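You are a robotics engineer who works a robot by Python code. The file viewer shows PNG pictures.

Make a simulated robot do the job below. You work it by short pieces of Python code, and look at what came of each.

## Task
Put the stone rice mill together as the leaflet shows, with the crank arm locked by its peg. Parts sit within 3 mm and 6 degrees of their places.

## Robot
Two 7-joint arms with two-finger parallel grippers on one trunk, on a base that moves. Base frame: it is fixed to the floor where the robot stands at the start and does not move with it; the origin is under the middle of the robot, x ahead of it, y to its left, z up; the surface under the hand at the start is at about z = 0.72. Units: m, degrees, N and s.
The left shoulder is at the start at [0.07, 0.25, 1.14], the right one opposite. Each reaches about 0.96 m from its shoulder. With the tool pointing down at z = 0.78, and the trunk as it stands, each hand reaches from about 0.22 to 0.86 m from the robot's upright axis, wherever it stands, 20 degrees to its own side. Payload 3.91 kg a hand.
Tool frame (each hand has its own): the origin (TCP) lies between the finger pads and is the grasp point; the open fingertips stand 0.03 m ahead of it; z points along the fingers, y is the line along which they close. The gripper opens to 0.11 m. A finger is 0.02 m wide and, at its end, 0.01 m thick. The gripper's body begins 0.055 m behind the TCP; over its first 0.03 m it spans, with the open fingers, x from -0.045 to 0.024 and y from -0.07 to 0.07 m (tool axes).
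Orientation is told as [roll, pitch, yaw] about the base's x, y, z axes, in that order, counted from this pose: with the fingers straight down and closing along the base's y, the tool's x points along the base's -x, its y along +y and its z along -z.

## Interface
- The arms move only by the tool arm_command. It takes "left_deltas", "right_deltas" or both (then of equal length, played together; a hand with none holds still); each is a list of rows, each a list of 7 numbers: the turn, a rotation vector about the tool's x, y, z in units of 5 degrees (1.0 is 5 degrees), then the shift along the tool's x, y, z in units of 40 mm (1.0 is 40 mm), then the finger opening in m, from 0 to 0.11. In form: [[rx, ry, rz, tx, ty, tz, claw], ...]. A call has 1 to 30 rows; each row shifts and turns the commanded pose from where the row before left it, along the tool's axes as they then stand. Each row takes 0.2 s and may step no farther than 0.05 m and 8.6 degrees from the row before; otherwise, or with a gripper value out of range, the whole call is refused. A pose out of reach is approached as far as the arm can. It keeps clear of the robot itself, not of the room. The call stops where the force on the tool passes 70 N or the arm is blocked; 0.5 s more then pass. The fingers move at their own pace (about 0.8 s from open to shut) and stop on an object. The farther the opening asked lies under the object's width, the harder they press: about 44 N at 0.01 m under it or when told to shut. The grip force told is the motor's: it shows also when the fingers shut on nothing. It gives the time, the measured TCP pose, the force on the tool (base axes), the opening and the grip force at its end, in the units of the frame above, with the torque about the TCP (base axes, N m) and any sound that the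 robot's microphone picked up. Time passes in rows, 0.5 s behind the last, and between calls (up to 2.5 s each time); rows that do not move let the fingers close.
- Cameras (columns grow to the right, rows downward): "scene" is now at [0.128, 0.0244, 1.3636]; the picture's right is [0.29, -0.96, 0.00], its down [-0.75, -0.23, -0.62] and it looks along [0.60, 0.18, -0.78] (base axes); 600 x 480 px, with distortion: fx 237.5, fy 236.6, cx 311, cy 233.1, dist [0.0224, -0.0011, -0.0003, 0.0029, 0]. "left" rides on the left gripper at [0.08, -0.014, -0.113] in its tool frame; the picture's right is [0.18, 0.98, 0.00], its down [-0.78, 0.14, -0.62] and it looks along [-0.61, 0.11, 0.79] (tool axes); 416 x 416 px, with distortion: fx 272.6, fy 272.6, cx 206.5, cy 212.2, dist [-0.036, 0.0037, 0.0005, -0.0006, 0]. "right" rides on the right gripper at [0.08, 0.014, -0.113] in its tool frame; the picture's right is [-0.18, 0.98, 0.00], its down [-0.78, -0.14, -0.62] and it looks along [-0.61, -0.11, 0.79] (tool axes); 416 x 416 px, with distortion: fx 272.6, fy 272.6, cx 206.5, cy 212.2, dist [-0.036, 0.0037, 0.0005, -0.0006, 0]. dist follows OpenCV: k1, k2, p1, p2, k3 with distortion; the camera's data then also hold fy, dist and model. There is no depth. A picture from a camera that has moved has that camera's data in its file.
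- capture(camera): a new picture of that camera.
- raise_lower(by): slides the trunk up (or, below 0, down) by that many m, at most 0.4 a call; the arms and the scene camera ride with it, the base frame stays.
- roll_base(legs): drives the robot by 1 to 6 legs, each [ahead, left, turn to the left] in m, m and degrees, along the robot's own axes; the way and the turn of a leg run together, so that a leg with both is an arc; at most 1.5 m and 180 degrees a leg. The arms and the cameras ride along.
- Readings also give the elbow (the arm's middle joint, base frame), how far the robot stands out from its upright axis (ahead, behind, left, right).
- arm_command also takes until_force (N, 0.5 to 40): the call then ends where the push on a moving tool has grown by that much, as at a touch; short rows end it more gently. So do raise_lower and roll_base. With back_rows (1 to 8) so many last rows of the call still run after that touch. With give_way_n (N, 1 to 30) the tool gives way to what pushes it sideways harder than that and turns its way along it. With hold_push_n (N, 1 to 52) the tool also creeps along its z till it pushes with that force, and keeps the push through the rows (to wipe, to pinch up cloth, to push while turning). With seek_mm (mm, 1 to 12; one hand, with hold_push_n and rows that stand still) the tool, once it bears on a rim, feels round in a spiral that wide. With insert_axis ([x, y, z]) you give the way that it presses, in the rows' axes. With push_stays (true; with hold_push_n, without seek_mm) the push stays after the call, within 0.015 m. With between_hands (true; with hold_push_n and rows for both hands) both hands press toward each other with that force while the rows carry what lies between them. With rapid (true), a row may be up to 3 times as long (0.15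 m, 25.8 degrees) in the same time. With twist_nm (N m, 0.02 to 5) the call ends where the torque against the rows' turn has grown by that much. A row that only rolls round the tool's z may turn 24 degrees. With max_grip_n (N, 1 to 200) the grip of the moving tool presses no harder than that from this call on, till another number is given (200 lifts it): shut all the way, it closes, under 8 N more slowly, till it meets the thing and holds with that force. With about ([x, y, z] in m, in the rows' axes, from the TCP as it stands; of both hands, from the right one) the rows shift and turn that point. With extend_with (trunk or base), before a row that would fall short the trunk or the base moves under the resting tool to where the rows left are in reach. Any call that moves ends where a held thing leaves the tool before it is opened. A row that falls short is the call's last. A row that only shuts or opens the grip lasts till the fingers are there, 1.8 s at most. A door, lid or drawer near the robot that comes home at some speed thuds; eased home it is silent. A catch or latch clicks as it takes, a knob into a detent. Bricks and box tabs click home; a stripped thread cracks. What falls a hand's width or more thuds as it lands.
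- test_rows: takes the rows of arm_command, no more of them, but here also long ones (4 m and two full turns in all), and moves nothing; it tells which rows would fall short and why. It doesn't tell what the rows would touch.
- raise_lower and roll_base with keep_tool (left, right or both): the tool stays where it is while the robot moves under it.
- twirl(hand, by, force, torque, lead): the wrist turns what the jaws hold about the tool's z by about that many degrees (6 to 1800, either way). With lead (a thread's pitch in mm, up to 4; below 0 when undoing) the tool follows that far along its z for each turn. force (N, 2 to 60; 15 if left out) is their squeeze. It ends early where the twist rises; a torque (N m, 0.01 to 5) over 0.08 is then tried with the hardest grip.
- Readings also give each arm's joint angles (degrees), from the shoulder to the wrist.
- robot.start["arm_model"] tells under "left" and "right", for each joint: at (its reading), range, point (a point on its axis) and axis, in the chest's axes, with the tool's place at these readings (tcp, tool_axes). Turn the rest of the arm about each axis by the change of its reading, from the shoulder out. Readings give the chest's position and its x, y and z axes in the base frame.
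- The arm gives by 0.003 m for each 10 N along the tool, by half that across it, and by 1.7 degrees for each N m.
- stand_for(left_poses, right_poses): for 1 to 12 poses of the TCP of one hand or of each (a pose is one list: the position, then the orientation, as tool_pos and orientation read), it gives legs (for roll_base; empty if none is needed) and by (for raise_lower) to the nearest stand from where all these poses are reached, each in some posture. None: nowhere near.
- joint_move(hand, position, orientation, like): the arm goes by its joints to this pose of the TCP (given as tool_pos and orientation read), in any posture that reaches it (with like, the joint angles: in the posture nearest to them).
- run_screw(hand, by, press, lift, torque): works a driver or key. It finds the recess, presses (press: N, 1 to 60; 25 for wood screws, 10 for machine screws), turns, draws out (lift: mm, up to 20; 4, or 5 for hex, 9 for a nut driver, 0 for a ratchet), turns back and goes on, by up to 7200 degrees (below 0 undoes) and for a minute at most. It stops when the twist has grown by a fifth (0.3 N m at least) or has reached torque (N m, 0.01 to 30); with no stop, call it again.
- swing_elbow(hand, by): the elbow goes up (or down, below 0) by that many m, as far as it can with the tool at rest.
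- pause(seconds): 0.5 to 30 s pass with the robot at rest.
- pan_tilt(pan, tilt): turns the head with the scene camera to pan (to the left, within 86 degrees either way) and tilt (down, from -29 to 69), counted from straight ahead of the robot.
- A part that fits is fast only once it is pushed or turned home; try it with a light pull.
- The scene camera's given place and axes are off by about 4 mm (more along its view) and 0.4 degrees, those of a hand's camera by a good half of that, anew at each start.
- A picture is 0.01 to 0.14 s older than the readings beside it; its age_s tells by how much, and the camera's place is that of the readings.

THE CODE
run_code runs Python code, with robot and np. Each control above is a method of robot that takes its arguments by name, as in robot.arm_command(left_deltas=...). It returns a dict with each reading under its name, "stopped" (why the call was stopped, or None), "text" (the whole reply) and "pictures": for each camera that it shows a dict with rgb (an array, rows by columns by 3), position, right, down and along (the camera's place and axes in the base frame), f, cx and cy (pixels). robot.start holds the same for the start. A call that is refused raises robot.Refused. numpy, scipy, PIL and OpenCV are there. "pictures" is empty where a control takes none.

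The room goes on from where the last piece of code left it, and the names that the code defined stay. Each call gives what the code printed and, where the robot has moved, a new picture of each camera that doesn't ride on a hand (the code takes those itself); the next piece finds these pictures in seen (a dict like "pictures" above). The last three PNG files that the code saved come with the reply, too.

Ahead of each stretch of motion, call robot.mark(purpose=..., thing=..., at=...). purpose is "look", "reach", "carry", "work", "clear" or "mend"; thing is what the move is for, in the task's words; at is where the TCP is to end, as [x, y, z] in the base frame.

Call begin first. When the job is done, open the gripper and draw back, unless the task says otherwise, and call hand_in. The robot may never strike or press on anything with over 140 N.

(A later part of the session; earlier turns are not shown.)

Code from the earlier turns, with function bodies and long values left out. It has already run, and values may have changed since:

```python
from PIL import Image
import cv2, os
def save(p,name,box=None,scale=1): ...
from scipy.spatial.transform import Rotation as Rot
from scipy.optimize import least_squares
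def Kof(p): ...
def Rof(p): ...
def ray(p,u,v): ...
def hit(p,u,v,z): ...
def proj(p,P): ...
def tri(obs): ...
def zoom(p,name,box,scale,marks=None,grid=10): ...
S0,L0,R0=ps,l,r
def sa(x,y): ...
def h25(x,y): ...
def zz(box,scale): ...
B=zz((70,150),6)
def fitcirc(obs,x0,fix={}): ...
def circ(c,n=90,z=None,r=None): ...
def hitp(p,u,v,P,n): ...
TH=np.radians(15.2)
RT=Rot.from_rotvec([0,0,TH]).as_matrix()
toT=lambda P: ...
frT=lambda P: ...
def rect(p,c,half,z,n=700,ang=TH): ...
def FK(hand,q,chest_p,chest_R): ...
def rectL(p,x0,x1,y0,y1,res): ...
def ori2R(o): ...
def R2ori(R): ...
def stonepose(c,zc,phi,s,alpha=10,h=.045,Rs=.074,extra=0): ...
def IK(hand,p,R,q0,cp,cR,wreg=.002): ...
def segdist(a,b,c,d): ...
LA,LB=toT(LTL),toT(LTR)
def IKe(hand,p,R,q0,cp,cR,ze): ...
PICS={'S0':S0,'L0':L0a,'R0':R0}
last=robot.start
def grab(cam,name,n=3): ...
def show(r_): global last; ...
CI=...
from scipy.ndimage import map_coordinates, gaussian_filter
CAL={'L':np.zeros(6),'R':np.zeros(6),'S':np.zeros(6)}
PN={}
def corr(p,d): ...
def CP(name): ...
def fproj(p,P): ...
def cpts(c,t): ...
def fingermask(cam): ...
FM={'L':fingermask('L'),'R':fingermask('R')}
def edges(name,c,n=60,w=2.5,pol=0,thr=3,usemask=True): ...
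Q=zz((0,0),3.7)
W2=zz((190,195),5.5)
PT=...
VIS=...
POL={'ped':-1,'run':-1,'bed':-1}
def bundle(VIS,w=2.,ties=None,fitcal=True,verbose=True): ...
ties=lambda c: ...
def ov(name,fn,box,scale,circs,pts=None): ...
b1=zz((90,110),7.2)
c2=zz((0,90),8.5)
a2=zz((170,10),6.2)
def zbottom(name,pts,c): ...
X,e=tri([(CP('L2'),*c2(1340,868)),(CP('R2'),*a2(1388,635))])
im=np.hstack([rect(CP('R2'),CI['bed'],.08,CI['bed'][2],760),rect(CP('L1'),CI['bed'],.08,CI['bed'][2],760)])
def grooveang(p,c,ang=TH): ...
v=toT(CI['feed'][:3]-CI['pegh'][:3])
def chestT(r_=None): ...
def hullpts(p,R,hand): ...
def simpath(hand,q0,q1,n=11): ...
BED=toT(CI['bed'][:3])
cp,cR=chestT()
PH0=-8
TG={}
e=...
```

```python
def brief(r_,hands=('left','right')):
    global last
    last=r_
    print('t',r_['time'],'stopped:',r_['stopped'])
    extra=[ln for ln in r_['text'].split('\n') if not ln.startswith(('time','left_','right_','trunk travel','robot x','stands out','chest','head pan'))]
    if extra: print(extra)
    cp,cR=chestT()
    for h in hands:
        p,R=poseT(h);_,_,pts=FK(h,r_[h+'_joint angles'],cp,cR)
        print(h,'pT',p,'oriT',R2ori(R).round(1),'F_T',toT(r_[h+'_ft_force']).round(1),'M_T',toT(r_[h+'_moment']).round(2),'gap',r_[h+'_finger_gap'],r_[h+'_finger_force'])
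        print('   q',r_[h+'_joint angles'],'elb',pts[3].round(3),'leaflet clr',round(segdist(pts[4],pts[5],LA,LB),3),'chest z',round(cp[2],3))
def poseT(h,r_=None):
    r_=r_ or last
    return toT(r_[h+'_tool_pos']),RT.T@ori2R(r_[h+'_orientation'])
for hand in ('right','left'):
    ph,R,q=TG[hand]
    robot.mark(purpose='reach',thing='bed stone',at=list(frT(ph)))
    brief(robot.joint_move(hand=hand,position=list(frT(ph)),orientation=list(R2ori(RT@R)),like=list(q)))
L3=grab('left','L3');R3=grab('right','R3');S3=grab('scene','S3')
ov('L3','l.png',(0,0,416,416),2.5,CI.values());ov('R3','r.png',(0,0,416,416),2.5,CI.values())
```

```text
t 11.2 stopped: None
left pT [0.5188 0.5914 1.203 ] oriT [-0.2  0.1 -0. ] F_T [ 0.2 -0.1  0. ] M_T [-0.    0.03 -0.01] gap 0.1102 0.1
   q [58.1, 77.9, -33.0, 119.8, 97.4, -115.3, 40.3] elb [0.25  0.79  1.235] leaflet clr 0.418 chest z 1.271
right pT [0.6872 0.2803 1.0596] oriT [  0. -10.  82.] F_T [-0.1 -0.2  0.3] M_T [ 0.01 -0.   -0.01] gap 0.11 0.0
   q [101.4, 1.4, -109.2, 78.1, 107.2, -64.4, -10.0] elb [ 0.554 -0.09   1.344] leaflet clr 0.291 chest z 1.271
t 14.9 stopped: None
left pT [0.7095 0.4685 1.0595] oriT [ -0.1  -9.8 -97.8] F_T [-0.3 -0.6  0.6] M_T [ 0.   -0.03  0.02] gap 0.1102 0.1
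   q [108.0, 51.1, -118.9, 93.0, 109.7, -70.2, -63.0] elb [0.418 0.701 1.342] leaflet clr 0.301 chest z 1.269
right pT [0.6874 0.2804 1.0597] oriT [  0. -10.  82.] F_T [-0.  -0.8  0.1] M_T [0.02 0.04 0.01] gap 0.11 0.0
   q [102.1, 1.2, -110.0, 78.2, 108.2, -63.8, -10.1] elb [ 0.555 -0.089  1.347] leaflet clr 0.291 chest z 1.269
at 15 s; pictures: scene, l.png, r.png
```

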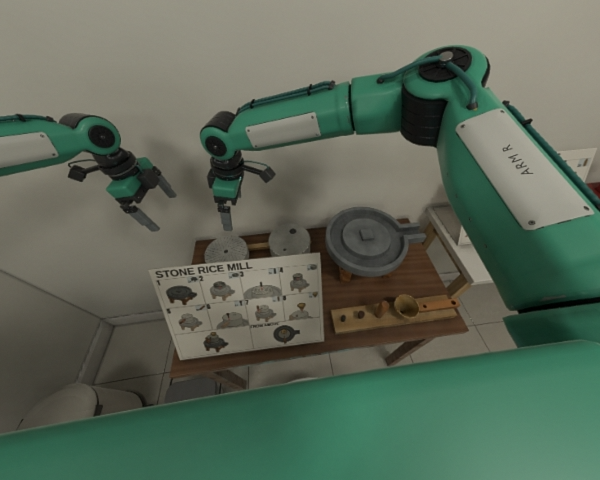

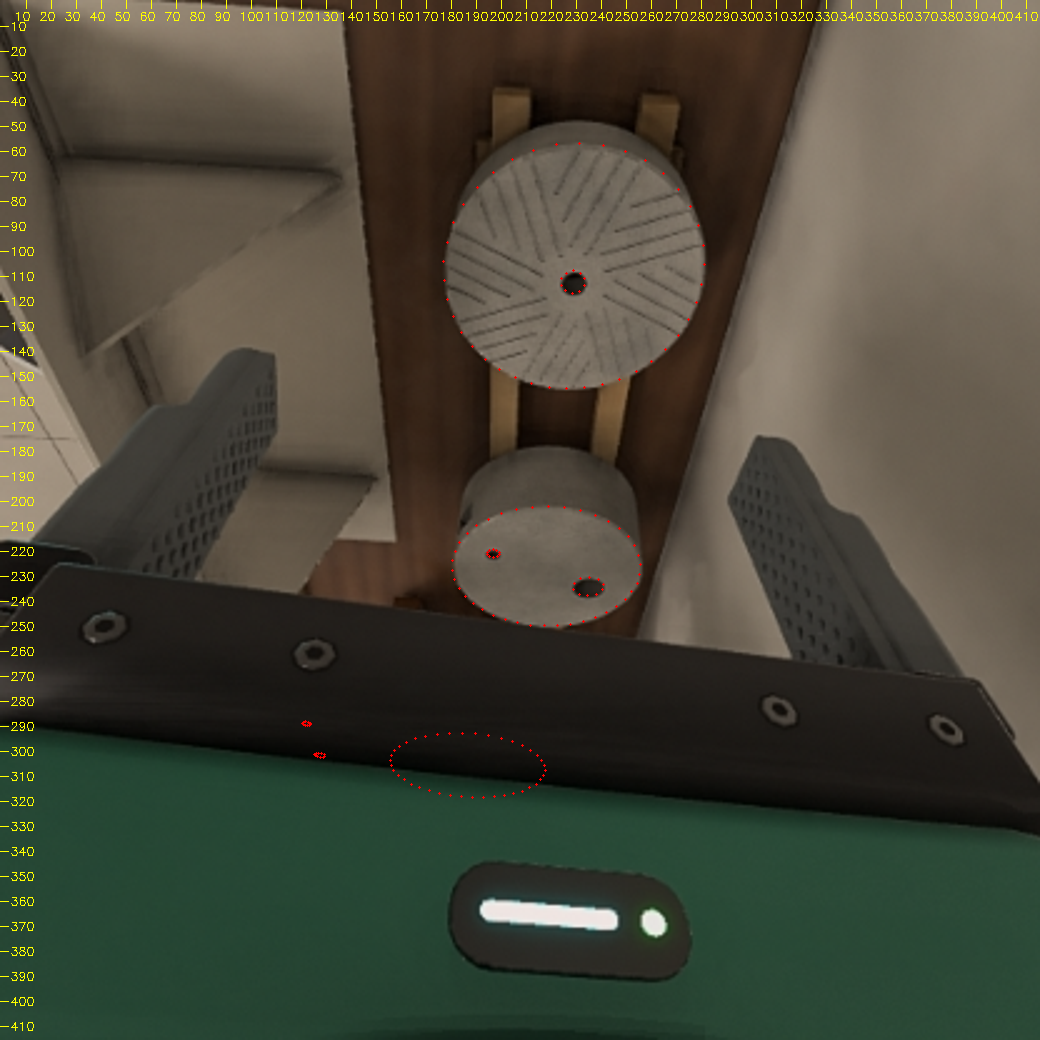

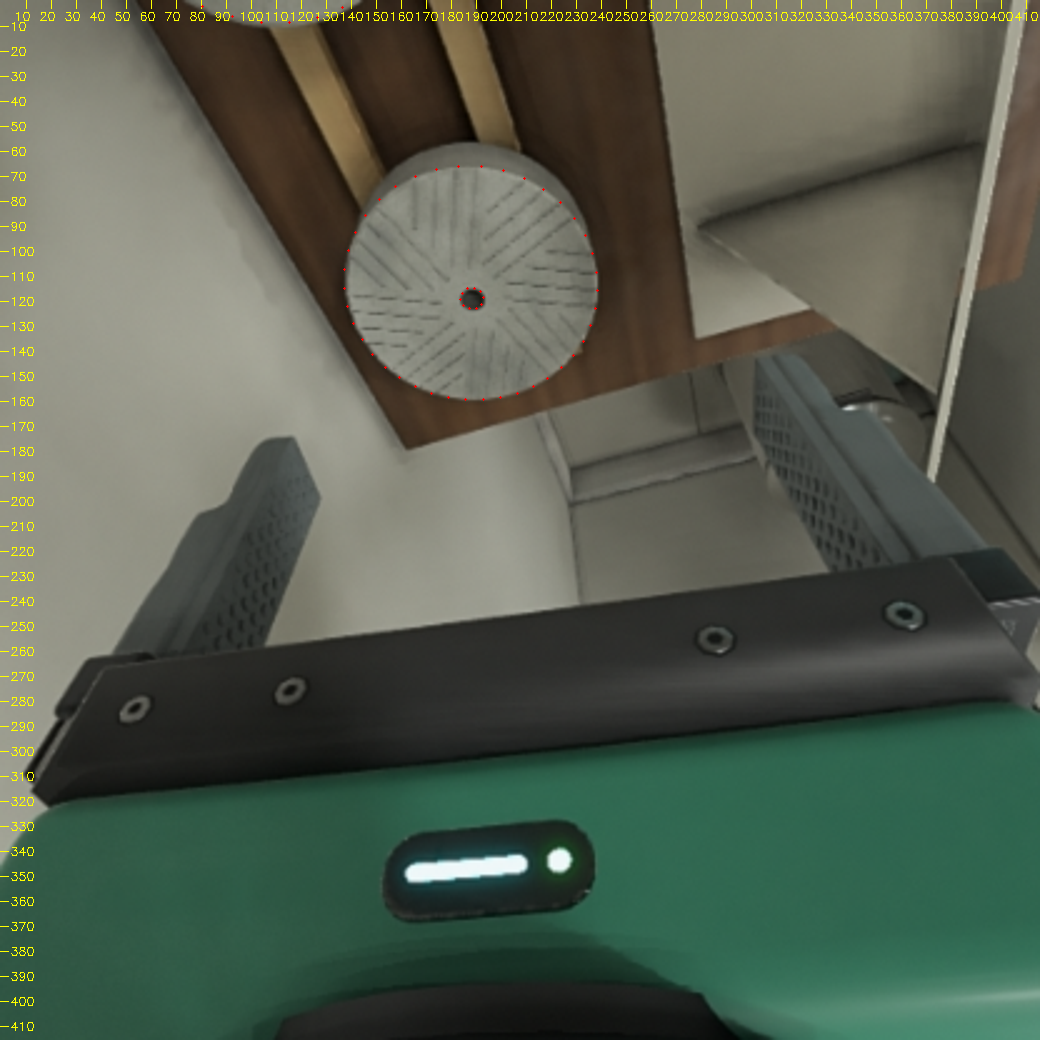

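```python
for k in('bed','bedh'):VIS[k]+=['L3','R3']
for k in('run','feed','pegh'):VIS[k]+=['L3']
VIS['ped']+=['S3']
bundle(VIS,2,ties,verbose=False);bundle(VIS,1.5,ties)
BED=toT(CI['bed'][:3]);RUN=toT(CI['run'][:3]);PED=toT(CI['ped'][:3])
CMD={h:poseT(h) for h in('left','right')}
GR={'left':.11,'right':.11}
def mkrows(start,poses,grips):
    p,R=start;rows=[]
    for (p2,R2),g in zip(poses,grips):
        rows.append([*(np.degrees(Rot.from_matrix(R.T@R2).as_rotvec())/5),*(R.T@(p2-p)/.04),float(g)]);p,R=p2,R2
    return [[float(x) for x in r_] for r_ in rows]
def ease(n):
    if n<=2: return np.arange(1,n+1)/n
    w=np.minimum(1,np.minimum(np.arange(n)+.6,n-np.arange(n)-.5)/2.);return np.cumsum(w)/w.sum()
def lerp(a,b,t): return a[0]+(b[0]-a[0])*t,a[1]@Rot.from_rotvec(Rot.from_matrix(a[1].T@b[1]).as_rotvec()*t).as_matrix()
def line(a,b,n): return [lerp(a,b,t) for t in ease(n)]
def go(paths,grips=None,test=True,**kw):
    args={};n=max(len(v) for v in paths.values())
    gl={}
    for h,ps_ in paths.items():
        ps_=list(ps_)+[ps_[-1]]*(n-len(ps_))
        g=(grips or {}).get(h,GR[h]);g=[g]*n if np.isscalar(g) else list(g)+[g[-1]]*(n-len(g));gl[h]=g
        args[h+'_deltas']=mkrows(CMD[h],ps_,g)
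    if test:
        t=robot.test_rows(**args)['text']
        if t!='every row is in reach': print('TEST:',t);return None
    r_=robot.arm_command(**args,**kw);brief(r_,list(paths))
    for h in paths:
        GR[h]=gl[h][-1]
        if r_['stopped'] or 'hold_push_n' in kw or 'give_way_n' in kw: CMD[h]=poseT(h)
        else: CMD[h]=paths[h][-1]
        p,R=poseT(h);print('   ',h,'meas-cmd mm',((p-paths[h][-1][0])*1000).round(1),'rot',np.degrees(Rot.from_matrix(R@paths[h][-1][1].T).as_rotvec()).round(2))
    return r_
SD={'left':1,'right':-1}
PRE={h:stonepose(BED,.761,PH0,SD[h],Rs=.075,extra=.01) for h in SD}
paths={h:line(CMD[h],(PRE[h][0]+[0,0,.075],PRE[h][1]),8) for h in SD}
for h in SD: print(robot.test_rows(**{k+'_deltas':mkrows(CMD[k],[stonepose(BED,.761,PH0,SD[k],Rs=.075,extra=-.01)],[.09]) for k in SD})['text']);break
robot.mark(purpose='reach',thing='bed stone',at=list(frT(PRE['right'][0])))
go(paths,{'left':.09,'right':.09})
L4=grab('left','L4');R4=grab('right','R4')
ov('L4','l.png',(0,0,416,300),2.8,[CI['bed'],CI['bedh']]);ov('R4','r.png',(0,0,416,300),2.8,[CI['bed'],CI['bedh']])
```

```text
ped [0.6842 0.07   0.867  0.0789] T [ 0.6786 -0.1119  0.867 ] sd [0.7 0.6 1.3 0.2]
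run [0.6765 0.3328 0.8116 0.0748] T [0.7401 0.1437 0.8116] sd [0.5 0.5 1.3 0.2]
bed [0.6148 0.5546 0.7811 0.075 ] T [0.7387 0.374  0.7811] sd [0.5 0.5 1.3 0.2]
feed [0.7153 0.3268 0.8117 0.0124] T [0.7759 0.1278 0.8117] sd [0.6 0.6 1.3 0.2]
pegh [0.6302 0.3405 0.8117 0.0049] T [0.6975 0.1633 0.8117] sd [0.5 0.5 1.3 0.2]
bedh [0.615  0.5547 0.7814 0.007 ] T [0.739  0.3741 0.7814] sd [0.5 0.6 1.3 0.1]
ah1 [ 0.5107 -0.1289  0.7574  0.0051] T [ 0.459  -0.2583  0.7574] sd [0.9 0.9 1.9 0.1]
ah2 [ 0.5359 -0.22    0.7574  0.0069] T [ 0.4595 -0.3528  0.7574] sd [1.  1.1 1.9 0.2]
L [ 0.11  0.08 -0.22] [ 0.8 -0.7  3. ]
R [-0.13  0.11  0.05] [-1.5  0.2 -3.7]
S [-0.17  0.12 -0.2 ] [ 2.1 -1.5  1.5]
{'ped-R0': (50, 0.09), 'ped-R1': (54, 0.1), 'ped-R2': (60, 0.1), 'ped-S0': (60, 0.1), 'ped-S1': (60, 0.1), 'ped-S2': (60, 0.1), 'ped-S3': (60, 0.1), 'run-L0': (21, 0.11), 'run-L1': (45, 0.1), 'run-R1': (30, 0.29), 'run-R2': (60, 0.11), 'run-S2': (38, 0.19), 'run-L3': (48, 0.21), 'bed-L0': (32, 0.19), 'bed-L1': (56, 0.1), 'bed-L2': (39, 0.12), 'bed-R2': (59, 0.1), 'bed-S2': (38, 0.12), 'bed-L3': (54, 0.1), 'bed-R3': (59, 0.11), 'feed-L1': (16, 0.1), 'feed-R1': (16, 0.12), 'feed-R2': (16, 0.09), 'feed-S0': (16, 0.1), 'feed-S1': (16, 0.19), 'feed-S2': (16, 0.1), 'feed-L3': (16, 0.29), 'pegh-L0': (16, 0.16), 'pegh-L1': (16, 0.02), 'pegh-R2': (16, 0.09), 'pegh-S2': (16, 0.1), 'pegh-L3': (16, 0.12), 'bedh-L0': (16, 0.21), 'bedh-L1': (16, 0.21), 'bedh-R2': (16, 0.19), 'bedh-S2': (16, 0.22), 'bedh-L3': (16, 0.28), 'bedh-R3': (16, 0.27), 'ah1-R0': (16, 0.11), 'ah1-R1': (16, 0.09), 'ah1-S0': (16, 0.01), 'ah1-S1': (16, 0.09), 'ah1-S2': (16, 0.08), 'ah2-R0': (16, 0.14), 'ah2-R1': (16, 0.09), 'ah2-S0': (16, 0.1), 'ah2-S1': (16, 0.1), 'ah2-S2': (16, 0.2)}
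every row is in reach
t 17.0 stopped: None
["left joints allow a turn about the tool's z of: [100.0, -250.0]", "right joints allow a turn about the tool's z of: [200.0, -150.0]"]
left pT [0.7503 0.4565 0.8632] oriT [  0.  -10.1 -98.1] F_T [-0.2  0.6 -0.8] M_T [0.   0.01 0.  ] gap 0.09 0.0
   q [86.9, 40.2, -120.3, 74.9, 107.6, -54.1, -70.7] elb [0.478 0.647 1.247] leaflet clr 0.173 chest z 1.275
right pT [0.7267 0.2915 0.8598] oriT [ 0.2 -9.9 81.9] F_T [ 0.4  0.5 -0.4] M_T [-0.01 -0.02 -0.01] gap 0.0897 0.1
   q [81.8, -7.0, -116.6, 56.0, 101.6, -54.9, -20.8] elb [ 0.551 -0.031  1.21 ] leaflet clr 0.163 chest z 1.275
    left meas-cmd mm [-0.2 -1.7 -0.6] rot [-0.1   0.01 -0.1 ]
    right meas-cmd mm [-0.1  1.7 -4. ] rot [-0.07  0.21 -0.07]
at 17 s; pictures: scene, l.png, r.png
```

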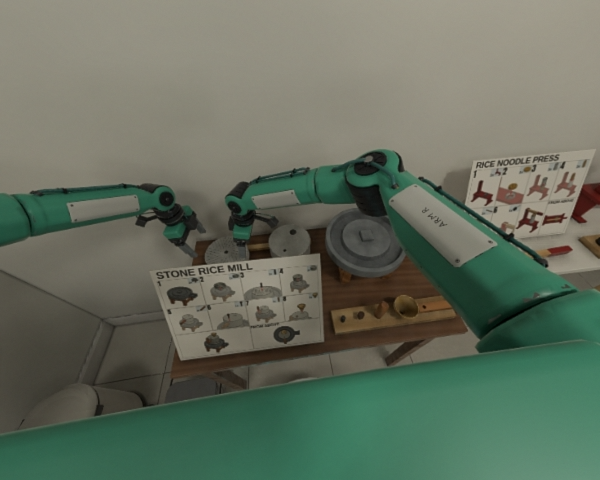

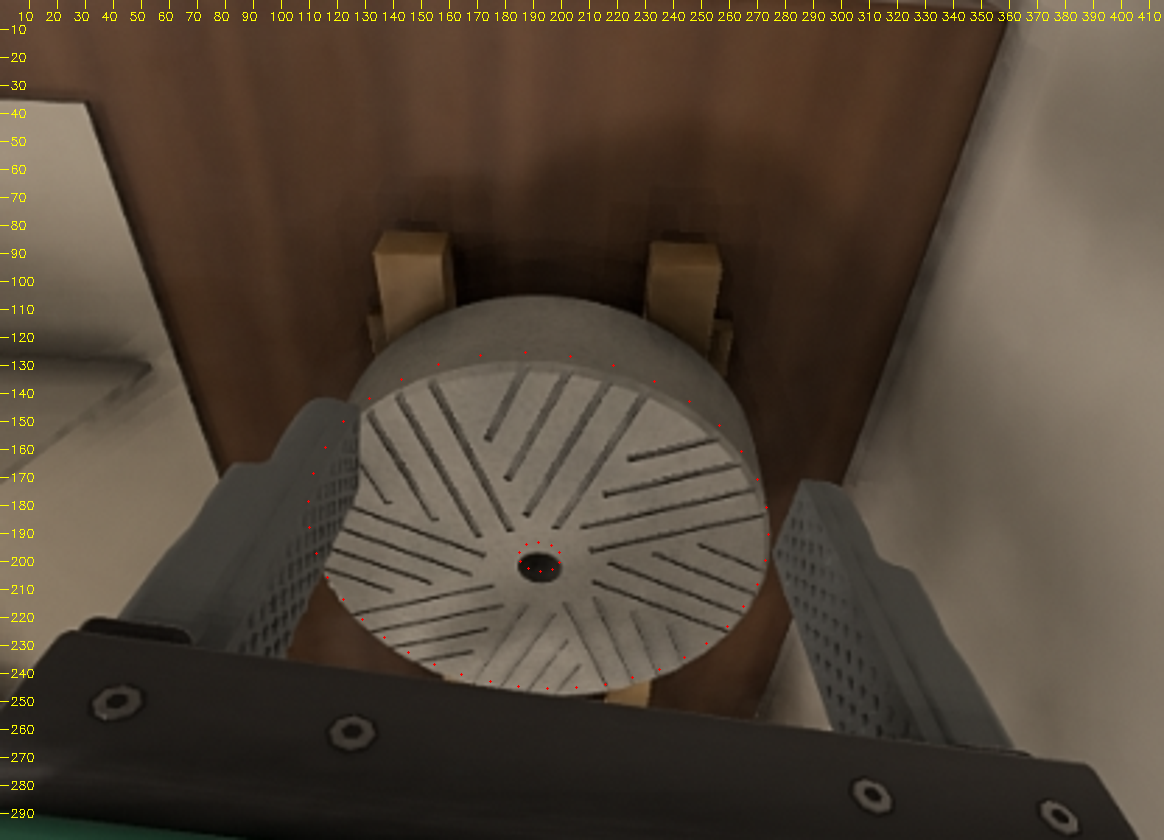

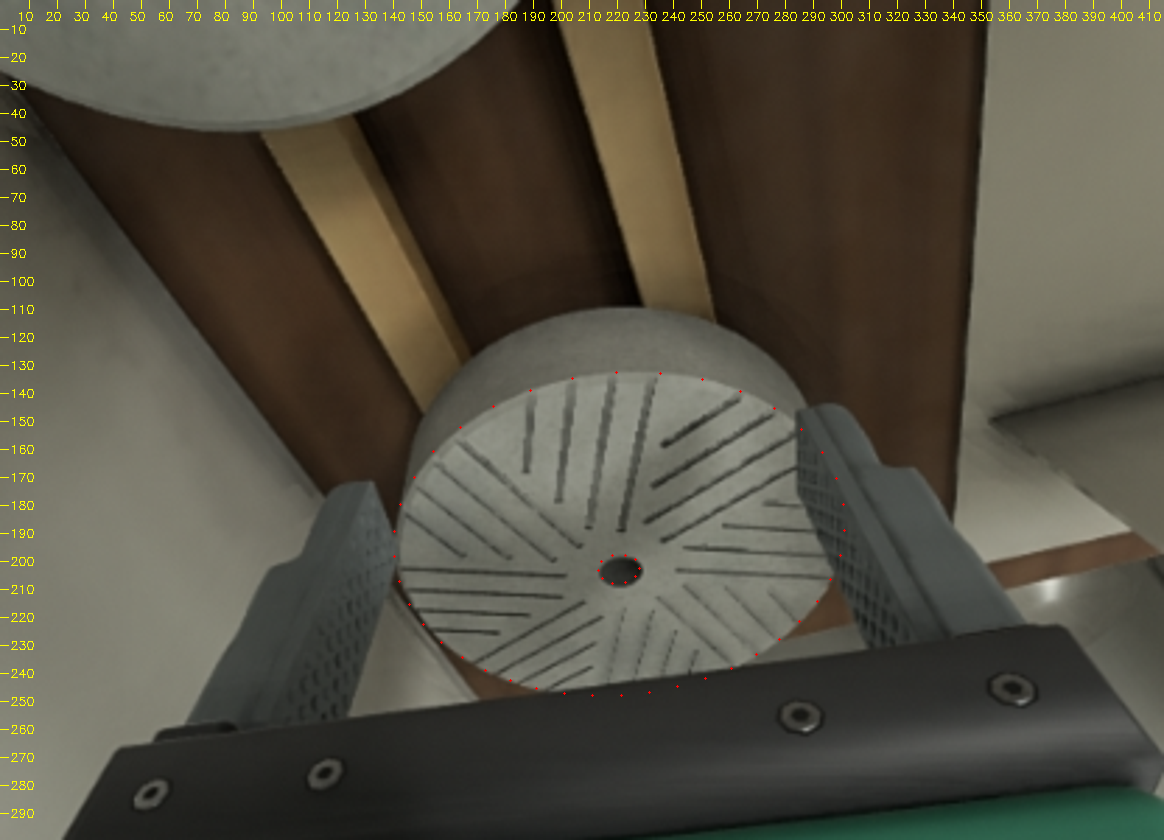

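```python
MOUNT={}
for h,p in (('left',L0),('right',R0)):
    Rt=ori2R(robot.start[h+'_orientation']);MOUNT[h]=(Rt.T@(p['position']-np.array(robot.start[h+'_tool_pos'])),Rt.T@Rof(p).T);print(MOUNT[h])
def toolfromcam(p,h):
    Rt=Rof(p).T@MOUNT[h][1].T;return toT(p['position']-Rt@MOUNT[h][0]),RT.T@Rt
for h,k in(('left','L4'),('right','R4')):
    print('old',toolfromcam(PICS[k],h)[0],PICS[k]['age_s']);grab(h,k);pp,RR=toolfromcam(PICS[k],h);print('new',pp,R2ori(RR),'cmd',CMD[h][0],R2ori(CMD[h][1]))
ov('L4','l.png',(80,70,330,280),4.5,[CI['bed'],CI['bedh']]);ov('R4','r.png',(80,70,330,280),4.5,[CI['bed'],CI['bedh']])
```

```text
(array([ 0.0778, -0.0162, -0.1131]), array([[ 0.179 , -0.7759, -0.605 ],
       [ 0.9838,  0.1436,  0.1069],
       [ 0.004 , -0.6143,  0.789 ]]))
(array([ 0.0792,  0.0145, -0.1117]), array([[-0.1776, -0.7746, -0.607 ],
       [ 0.9841, -0.139 , -0.1105],
       [ 0.0012, -0.617 ,  0.787 ]]))
old [0.753  0.4576 0.8654] 0.018
new [0.753  0.4576 0.8654] [  0.351  -10.0582 -98.0918] cmd [0.7505 0.4582 0.8638] [  0. -10. -98.]
old [0.7269 0.2888 0.8614] 0.027
new [0.7269 0.2888 0.8614] [ 0.2354 -9.8142 81.9993] cmd [0.7268 0.2897 0.8638] [  0. -10.  82.]
at 17 s; pictures: l.png, r.png
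```

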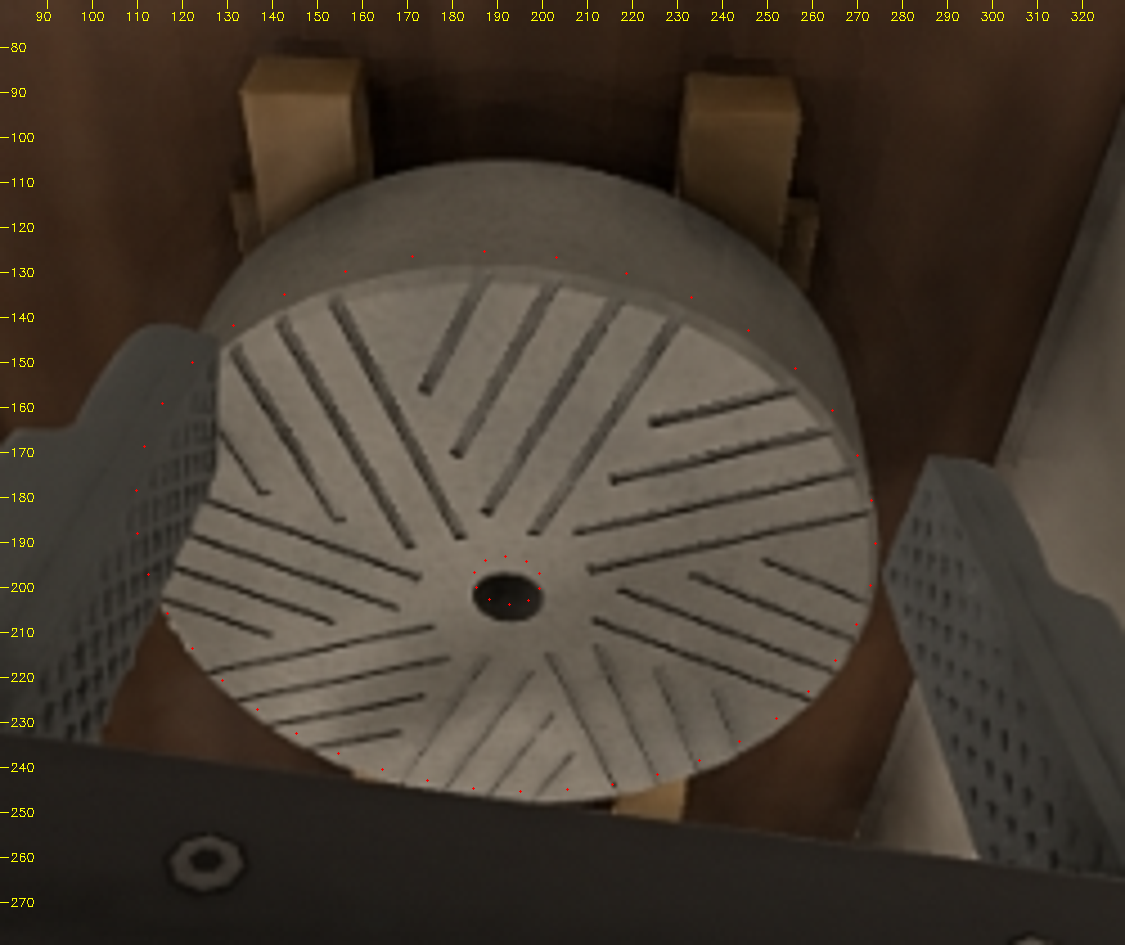

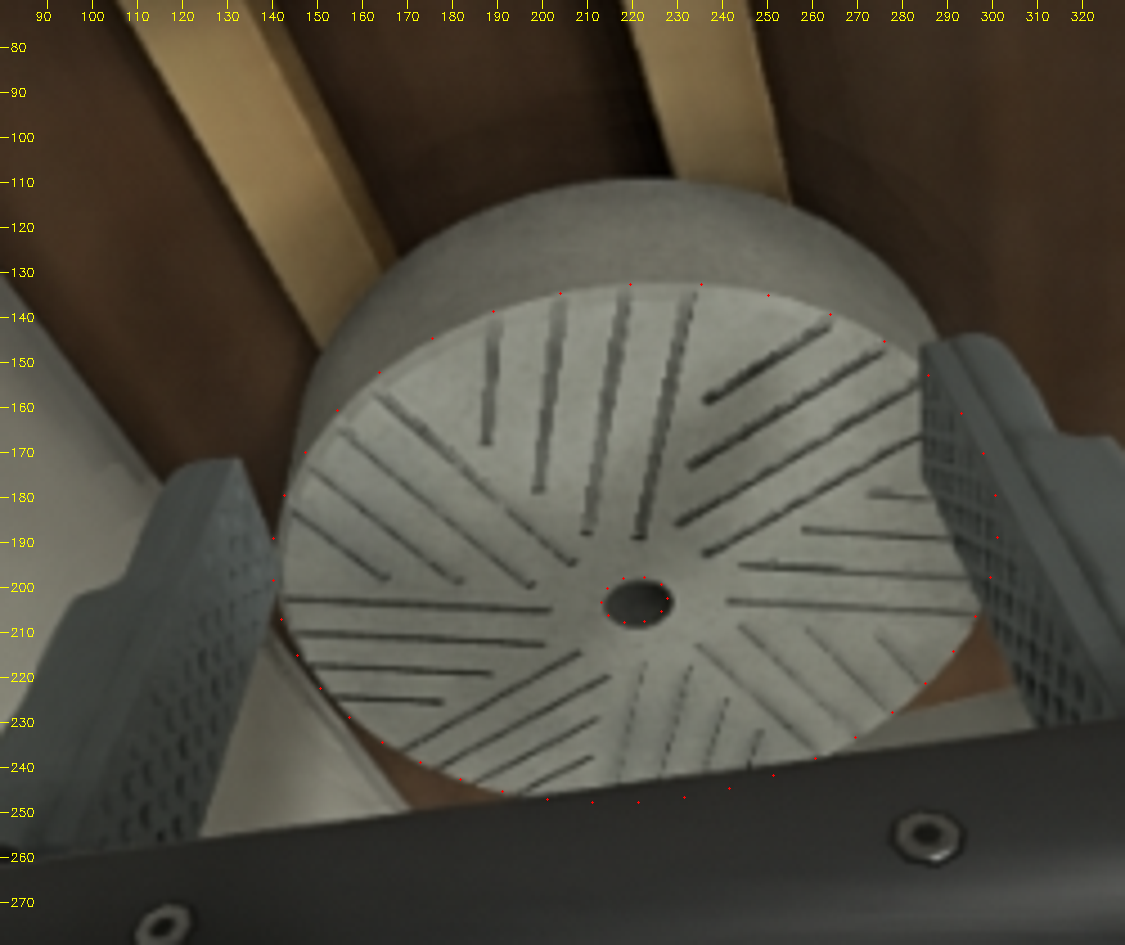

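```python
PICS['L0']['read']=robot.start;PICS['R0']['read']=robot.start
for h,c in(('left','L'),('right','R')):
    for i in range(5):
        p=PICS[c+str(i)];rd=p['read'];Rt=ori2R(rd[h+'_orientation'])
        t=Rt.T@(p['position']-np.array(rd[h+'_tool_pos']));Rm=Rt.T@Rof(p).T
        print(c,i,t,np.degrees(Rot.from_matrix(Rm@MOUNT[h][1].T).as_rotvec()).round(2))
for k in('bed','bedh'):VIS[k]+=['L4','R4']
PN['L4']=np.array([0,0,0,0,-.0025,0.])
bundle(VIS,3,ties,verbose=False);bundle(VIS,2,ties,verbose=False);bundle(VIS,1.5,ties)
print({k:(np.degrees(v[:3]).round(2),(v[3:]*1000).round(1)) for k,v in PN.items()})
```

```text
L 0 [ 0.0778 -0.0162 -0.1131] [0. 0. 0.]
L 1 [ 0.0796 -0.0145 -0.1129] [-0.18 -0.05  0.11]
L 2 [ 0.079  -0.0153 -0.1146] [-0.33 -0.05  0.14]
L 3 [ 0.0802 -0.0126 -0.1137] [-0.18 -0.05  0.18]
L 4 [ 0.0787 -0.0144 -0.1155] [-0.35  0.04 -0.01]
R 0 [ 0.0792  0.0145 -0.1117] [0. 0. 0.]
R 1 [ 0.0804  0.0142 -0.112 ] [0.06 0.16 0.12]
R 2 [ 0.0805  0.0141 -0.1126] [-0.09  0.04  0.15]
R 3 [ 0.0807  0.0132 -0.1115] [-0.16  0.23  0.04]
R 4 [ 0.0813  0.0137 -0.1138] [-0.05  0.09 -0.1 ]
ped [0.684  0.0699 0.8677 0.0789] T [ 0.6784 -0.1119  0.8677] sd [0.7 0.5 1.2 0.1]
run [0.6763 0.3325 0.8125 0.0747] T [0.7398 0.1435 0.8125] sd [0.5 0.5 1.1 0.1]
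bed [0.6146 0.5539 0.7823 0.0748] T [0.7383 0.3734 0.7823] sd [0.4 0.5 1.1 0.1]
feed [0.715  0.3265 0.8126 0.0124] T [0.7756 0.1277 0.8126] sd [0.6 0.5 1.1 0.2]
pegh [0.63   0.3402 0.8126 0.0049] T [0.6972 0.1632 0.8126] sd [0.5 0.5 1.1 0.2]
bedh [0.6148 0.5541 0.7828 0.007 ] T [0.7386 0.3735 0.7828] sd [0.5 0.5 1.1 0.1]
ah1 [ 0.5105 -0.1288  0.7582  0.0051] T [ 0.4589 -0.2581  0.7582] sd [0.8 0.8 1.8 0.1]
ah2 [ 0.5357 -0.2199  0.7582  0.0069] T [ 0.4593 -0.3526  0.7582] sd [1.  1.  1.8 0.2]
L [ 0.04  0.06 -0.2 ] [ 0.3 -1.2  3.4]
R [-0.11  0.11  0.06] [-1.7  0.6 -4.1]
S [-0.16  0.14 -0.18] [ 2.  -1.7  1.4]
{'ped-R0': (50, 0.09), 'ped-R1': (54, 0.09), 'ped-R2': (60, 0.09), 'ped-S0': (60, 0.1), 'ped-S1': (60, 0.1), 'ped-S2': (60, 0.1), 'ped-S3': (60, 0.1), 'run-L0': (21, 0.11), 'run-L1': (45, 0.1), 'run-R1': (30, 0.3), 'run-R2': (60, 0.11), 'run-S2': (38, 0.19), 'run-L3': (48, 0.2), 'bed-L0': (31, 0.19), 'bed-L1': (56, 0.1), 'bed-L2': (39, 0.12), 'bed-R2': (59, 0.11), 'bed-S2': (37, 0.11), 'bed-L3': (54, 0.13), 'bed-R3': (59, 0.19), 'bed-L4': (42, 0.16), 'bed-R4': (38, 0.11), 'feed-L1': (16, 0.11), 'feed-R1': (16, 0.1), 'feed-R2': (16, 0.09), 'feed-S0': (16, 0.09), 'feed-S1': (16, 0.2), 'feed-S2': (16, 0.1), 'feed-L3': (16, 0.35), 'pegh-L0': (16, 0.08), 'pegh-L1': (16, 0.05), 'pegh-R2': (16, 0.1), 'pegh-S2': (16, 0.1), 'pegh-L3': (16, 0.2), 'bedh-L0': (16, 0.15), 'bedh-L1': (16, 0.2), 'bedh-R2': (16, 0.11), 'bedh-S2': (16, 0.2), 'bedh-L3': (16, 0.2), 'bedh-R3': (16, 0.25), 'bedh-L4': (16, 0.96), 'bedh-R4': (16, 0.65), 'ah1-R0': (16, 0.1), 'ah1-R1': (16, 0.1), 'ah1-S0': (16, 0.0), 'ah1-S1': (16, 0.1), 'ah1-S2': (16, 0.09), 'ah2-R0': (16, 0.15), 'ah2-R1': (16, 0.11), 'ah2-S0': (16, 0.1), 'ah2-S1': (16, 0.1), 'ah2-S2': (16, 0.2)}
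{'L0': (array([-0.03,  0.04,  0.  ]), array([0.5, 0.3, 0. ])), 'L1': (array([ 0.03, -0.01, -0.01]), array([-0.1, -0.3, -0. ])), 'L2': (array([-0.02, -0.01, -0.01]), array([-0.1,  0.2, -0. ])), 'R0': (array([ 0.03, -0.02,  0.01]), array([-0.3, -0.3, -0.4])), 'R1': (array([-0.03,  0.05,  0.02]), array([ 0.4,  0.2, -0. ])), 'R2': (array([-0.02, -0.02, -0.03]), array([-0.2,  0.1,  0.4])), 'S0': (array([ 0.,  0., -0.]), array([ 0. , -0.1,  0.1])), 'S1': (array([-0.01,  0.01,  0.  ]), array([ 0.1,  0.1, -0. ])), 'S2': (array([ 0.01, -0.01, -0.  ]), array([ 0., -0., -0.])), 'L3': (array([-0.02, -0.01, -0.  ]), array([-0. ,  0.4,  0.2])), 'R3': (array([0.  , 0.01, 0.  ]), array([ 0.1, -0. , -0.3])), 'S3': (array([ 0., -0., -0.]), array([-0., -0., -0.])), 'L4': (array([ 0.04, -0.01, -0.  ]), array([-0.3, -0.7,  0.2])), 'R4': (array([-0.  , -0.01, -0.  ]), array([-0.2,  0.1, -0. ]))}
at 17 s; pictures: none, as the robot has not moved
```

```python
for h,sy in(('left',-1),('right',1)):
    c=h[0].upper();Ms=[ori2R(PICS[c+str(i)]['read'][h+'_orientation']).T@Rof(PICS[c+str(i)]).T for i in range(5)]
    MOUNT[h]=(np.array([.08,sy*.014,-.113]),Rot.from_matrix(Ms).mean().as_matrix())
def rest(h):
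    return toolfromcam(robot.capture(camera=h)['pictures'][h],h)
print([rest(h)[0] for h in SD])
BED=toT(CI['bed'][:3]);RUN=toT(CI['run'][:3]);PED=toT(CI['ped'][:3])
PRE={h:stonepose(BED,.763,PH0,SD[h],Rs=.075,extra=.005) for h in SD}
paths={h:line(CMD[h],PRE[h],6) for h in SD}
robot.mark(purpose='reach',thing='bed stone',at=list(frT(PRE['right'][0])))
go(paths)
print([(rest(h)[0],R2ori(rest(h)[1])) for h in SD])
L5=grab('left','L5');R5=grab('right','R5')
ov('L5','l.png',(0,0,416,300),2.8,[CI['bed'],CI['bedh']]);ov('R5','r.png',(0,0,416,300),2.8,[CI['bed'],CI['bedh']])
```

```text
[array([0.7502, 0.4558, 0.8658]), array([0.7266, 0.29  , 0.8604])]
t 18.7 stopped: None
["left joints allow a turn about the tool's z of: [90.0, -260.0]", "right joints allow a turn about the tool's z of: [200.0, -140.0]"]
left pT [0.7517 0.4504 0.7895] oriT [  0.  -10.1 -98.1] F_T [ 0.5  0.8 -0.4] M_T [ 0.06 -0.04 -0.04] gap 0.09 0.1
   q [78.9, 36.0, -119.4, 66.9, 107.8, -49.8, -74.0] elb [0.488 0.622 1.199] leaflet clr 0.129 chest z 1.273
right pT [0.7283 0.2935 0.7895] oriT [ 0.2 -9.9 81.9] F_T [0.4 0.6 0.3] M_T [ 0.   -0.03 -0.01] gap 0.0897 0.0
   q [73.8, -10.8, -118.0, 45.1, 101.0, -52.3, -26.4] elb [ 0.533 -0.006  1.155] leaflet clr 0.114 chest z 1.273
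    left meas-cmd mm [ 2.2 -2.3 -1.3] rot [-0.1   0.01 -0.1 ]
    right meas-cmd mm [ 1.1 -0.6 -1.3] rot [-0.07  0.21 -0.07]
[(array([0.7504, 0.4511, 0.7916]), array([  0.0798, -10.0939, -98.0572])), (array([0.7267, 0.2924, 0.7891]), array([ 0.2815, -9.7885, 81.8806]))]
at 19 s; pictures: scene, l.png, r.png
```

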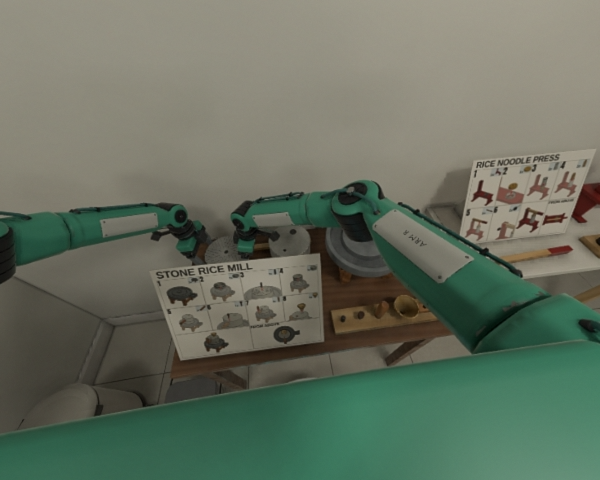

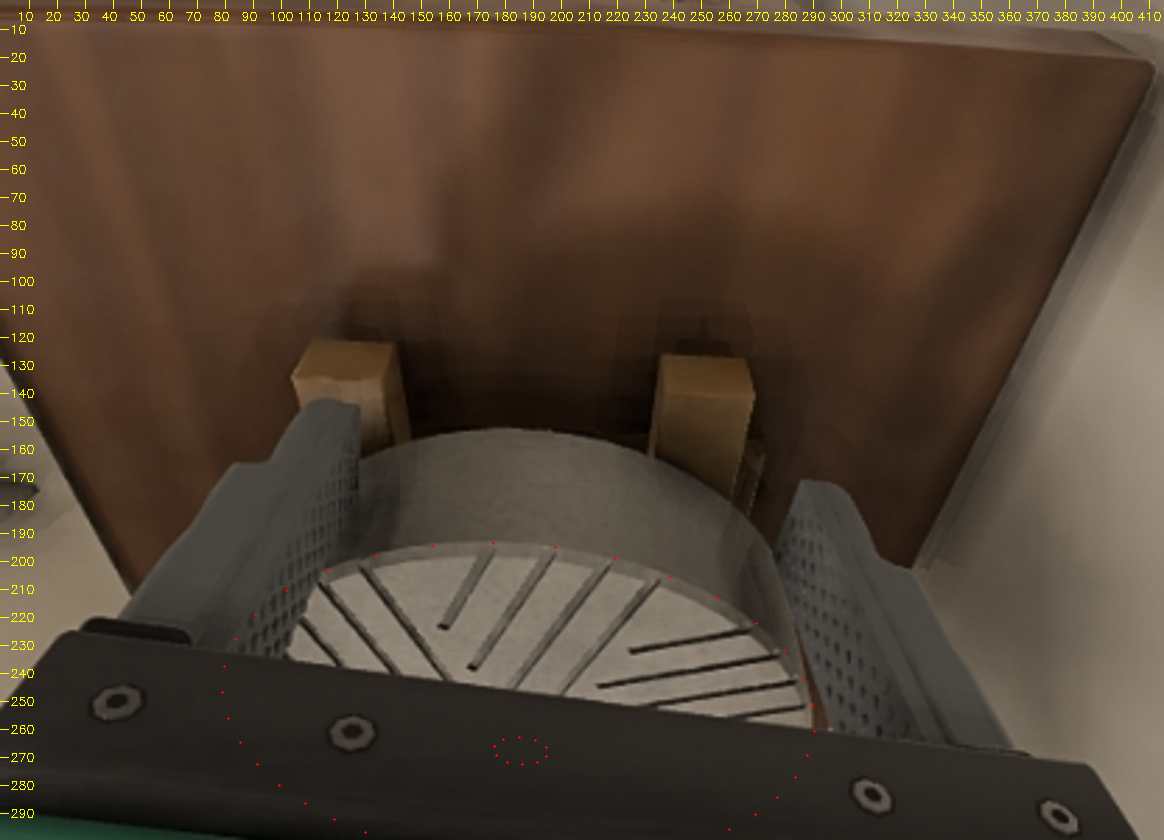

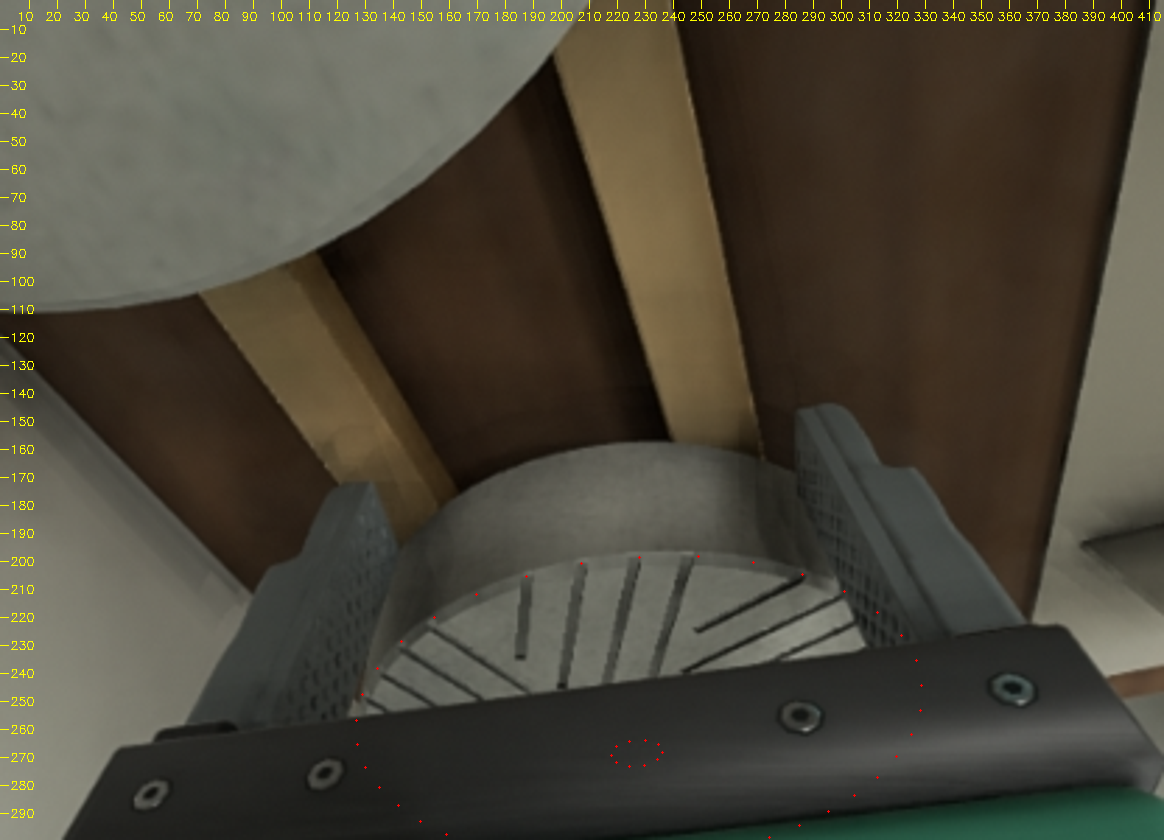

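```python
robot.mark(purpose='reach',thing='bed stone',at=list(frT(PRE['right'][0])))
r_=go({h:[CMD[h]]*7 for h in SD},hold_push_n=35,between_hands=True)
print([(rest(h)[0],R2ori(rest(h)[1])) for h in SD])
L6=grab('left','L6');R6=grab('right','R6')
ov('L6','l.png',(0,0,416,300),2.8,[CI['bed'],CI['bedh']]);ov('R6','r.png',(0,0,416,300),2.8,[CI['bed'],CI['bedh']])
```

```text
t 20.3 stopped: None
["left joints allow a turn about the tool's z of: [100.0, -250.0]", "right joints allow a turn about the tool's z of: [200.0, -140.0]"]
left pT [0.7481 0.4444 0.7901] oriT [  0.   -8.  -98.1] F_T [ 3.6 33.7  0.2] M_T [ 0.94 -0.11 -0.14] gap 0.0929 12.2
   q [79.5, 35.0, -120.3, 67.8, 105.1, -50.1, -70.5] elb [0.49  0.616 1.201] leaflet clr 0.126 chest z 1.272
right pT [0.7288 0.302  0.7882] oriT [ 0.5 -7.4 82.5] F_T [-13.3 -34.    3.3] M_T [-0.9   0.33  0.39] gap 0.0922 10.5
   q [72.3, -14.3, -117.3, 38.6, 101.2, -56.1, -29.3] elb [0.522 0.017 1.147] leaflet clr 0.109 chest z 1.272
    left meas-cmd mm [-1.4 -8.3 -0.7] rot [ 1.98 -0.28 -0.1 ]
    right meas-cmd mm [ 1.6  7.9 -2.6] rot [-2.51  0.84  0.58]
[(array([0.7492, 0.4452, 0.7922]), array([  0.0176,  -8.0085, -97.9236])), (array([0.73  , 0.302 , 0.7884]), array([ 0.4947, -7.4647, 82.4236]))]
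at 20 s; pictures: scene, l.png, r.png
```

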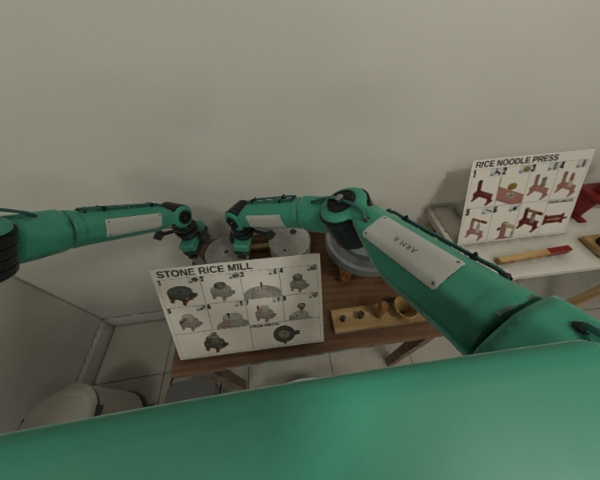

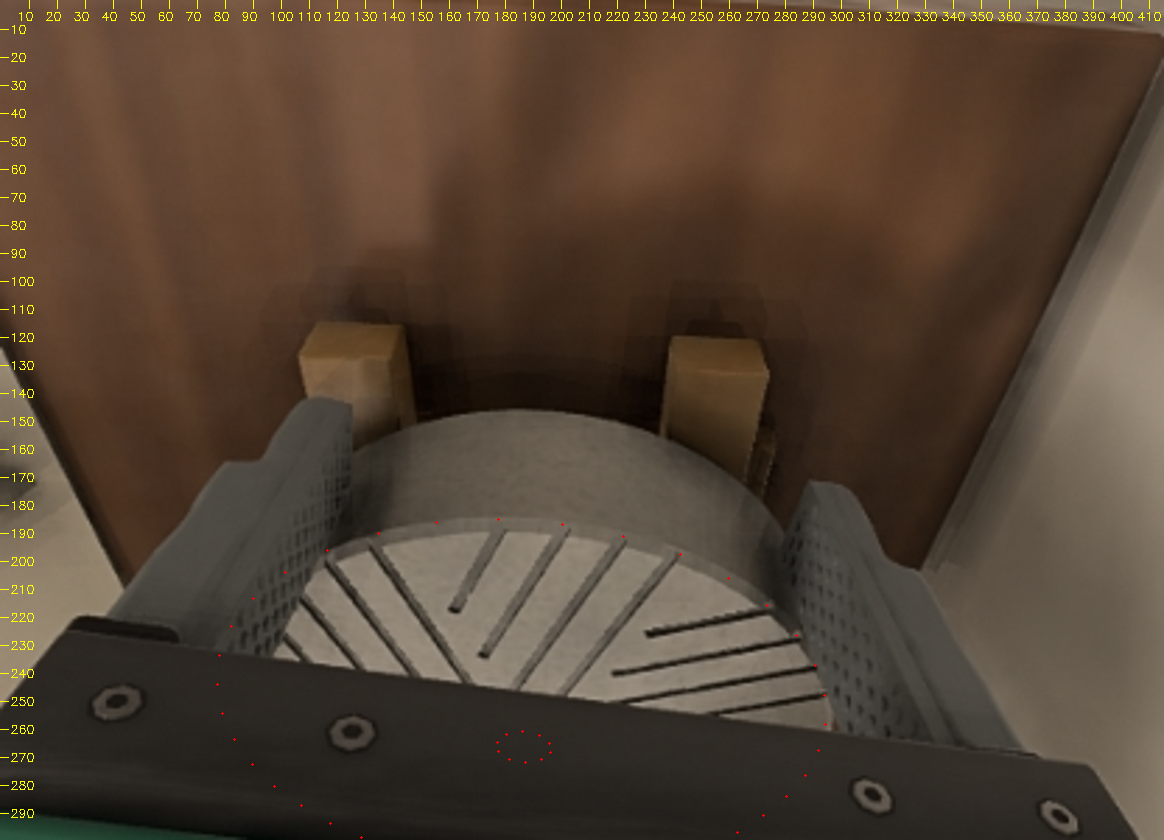

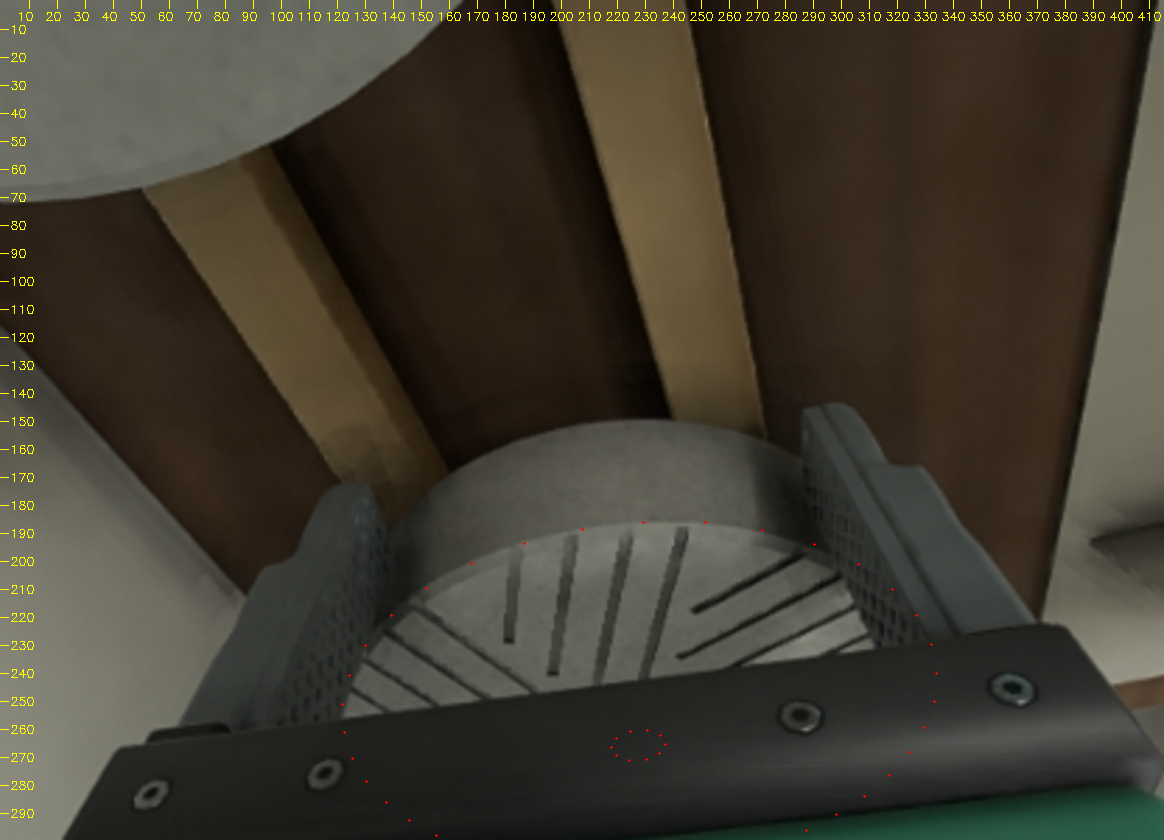

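```python
def Rz(a): return Rot.from_rotvec([0,0,np.radians(a)]).as_matrix()
for h in SD:
    u=SD[h]*np.array([-np.sin(np.radians(PH0)),np.cos(np.radians(PH0)),0])
    CMD[h]=(PRE[h][0]-u*.008,PRE[h][1])
ST={'c':np.array([BED[0],BED[1],0.]),'phi':0.}   # commanded stone centre (z = lift) and turn
def carry(way,force,**kw):
    paths={h:[] for h in SD}
    for c,ph in way:
        Rr=Rz(ph-ST['phi'])
        for h in SD: paths[h].append((np.array(c)+Rr@(CMD[h][0]-ST['c']),Rr@CMD[h][1]))
    r_=go(paths,hold_push_n=force,between_hands=True,**kw)
    if r_ is None: return None
    if not r_['stopped']:
        for h in SD: CMD[h]=paths[h][-1]
        ST['c']=np.array(way[-1][0]);ST['phi']=way[-1][1]
    else: print('STOPPED; resync needed');ST['paths']=paths
    pl,pr=rest('left'),rest('right');v=pl[0]-pr[0]
    print('rest L',pl[0],R2ori(pl[1]).round(1),'R',pr[0],R2ori(pr[1]).round(1),'mid',(pl[0]+pr[0])/2,'sep',np.linalg.norm(v).round(4),'axis',np.degrees(np.arctan2(-v[0],v[1])).round(2))
    return r_
robot.mark(purpose='carry',thing='bed stone',at=list(frT(PRE['right'][0]+[0,0,.04])))
r_=carry([(ST['c']+[0,0,.04*t],0) for t in ease(5)],35)
L7=grab('left','L7');R7=grab('right','R7')
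Image.fromarray(np.hstack([cv2.resize(p['rgb'][60:280,60:360],None,fx=2.5,fy=2.5,interpolation=cv2.INTER_CUBIC) for p in(L7,R7)])).save('a.png')
```

```text
t 21.7 stopped: None
["left joints allow a turn about the tool's z of: [100.0, -250.0]", "right joints allow a turn about the tool's z of: [200.0, -140.0]"]
left pT [0.7496 0.4433 0.8266] oriT [  0.   -7.6 -97.6] F_T [ 8.4 34.1 -7.6] M_T [ 1.06 -0.14  0.22] gap 0.0922 9.4
   q [83.3, 37.3, -119.8, 73.0, 103.2, -52.6, -66.7] elb [0.489 0.631 1.225] leaflet clr 0.149 chest z 1.274
right pT [0.7324 0.3046 0.8221] oriT [ 0.3 -6.8 82.4] F_T [ -9.5 -33.3  -9.8] M_T [-1.1   0.1   0.44] gap 0.0919 9.1
   q [76.4, -12.4, -116.1, 45.0, 100.1, -57.9, -25.2] elb [0.537 0.006 1.174] leaflet clr 0.138 chest z 1.274
    left meas-cmd mm [ 1.3 -1.5 -4.2] rot [ 2.38 -0.33  0.4 ]
    right meas-cmd mm [ 4.1  2.6 -8.7] rot [-3.13  0.73  0.44]
rest L [0.7495 0.4439 0.8283] [ -0.1  -7.6 -97.5] R [0.7318 0.3041 0.8214] [ 0.3 -6.8 82.5] mid [0.7406 0.374  0.8248] sep 0.1411 axis -7.21
at 22 s; pictures: scene, a.png
```

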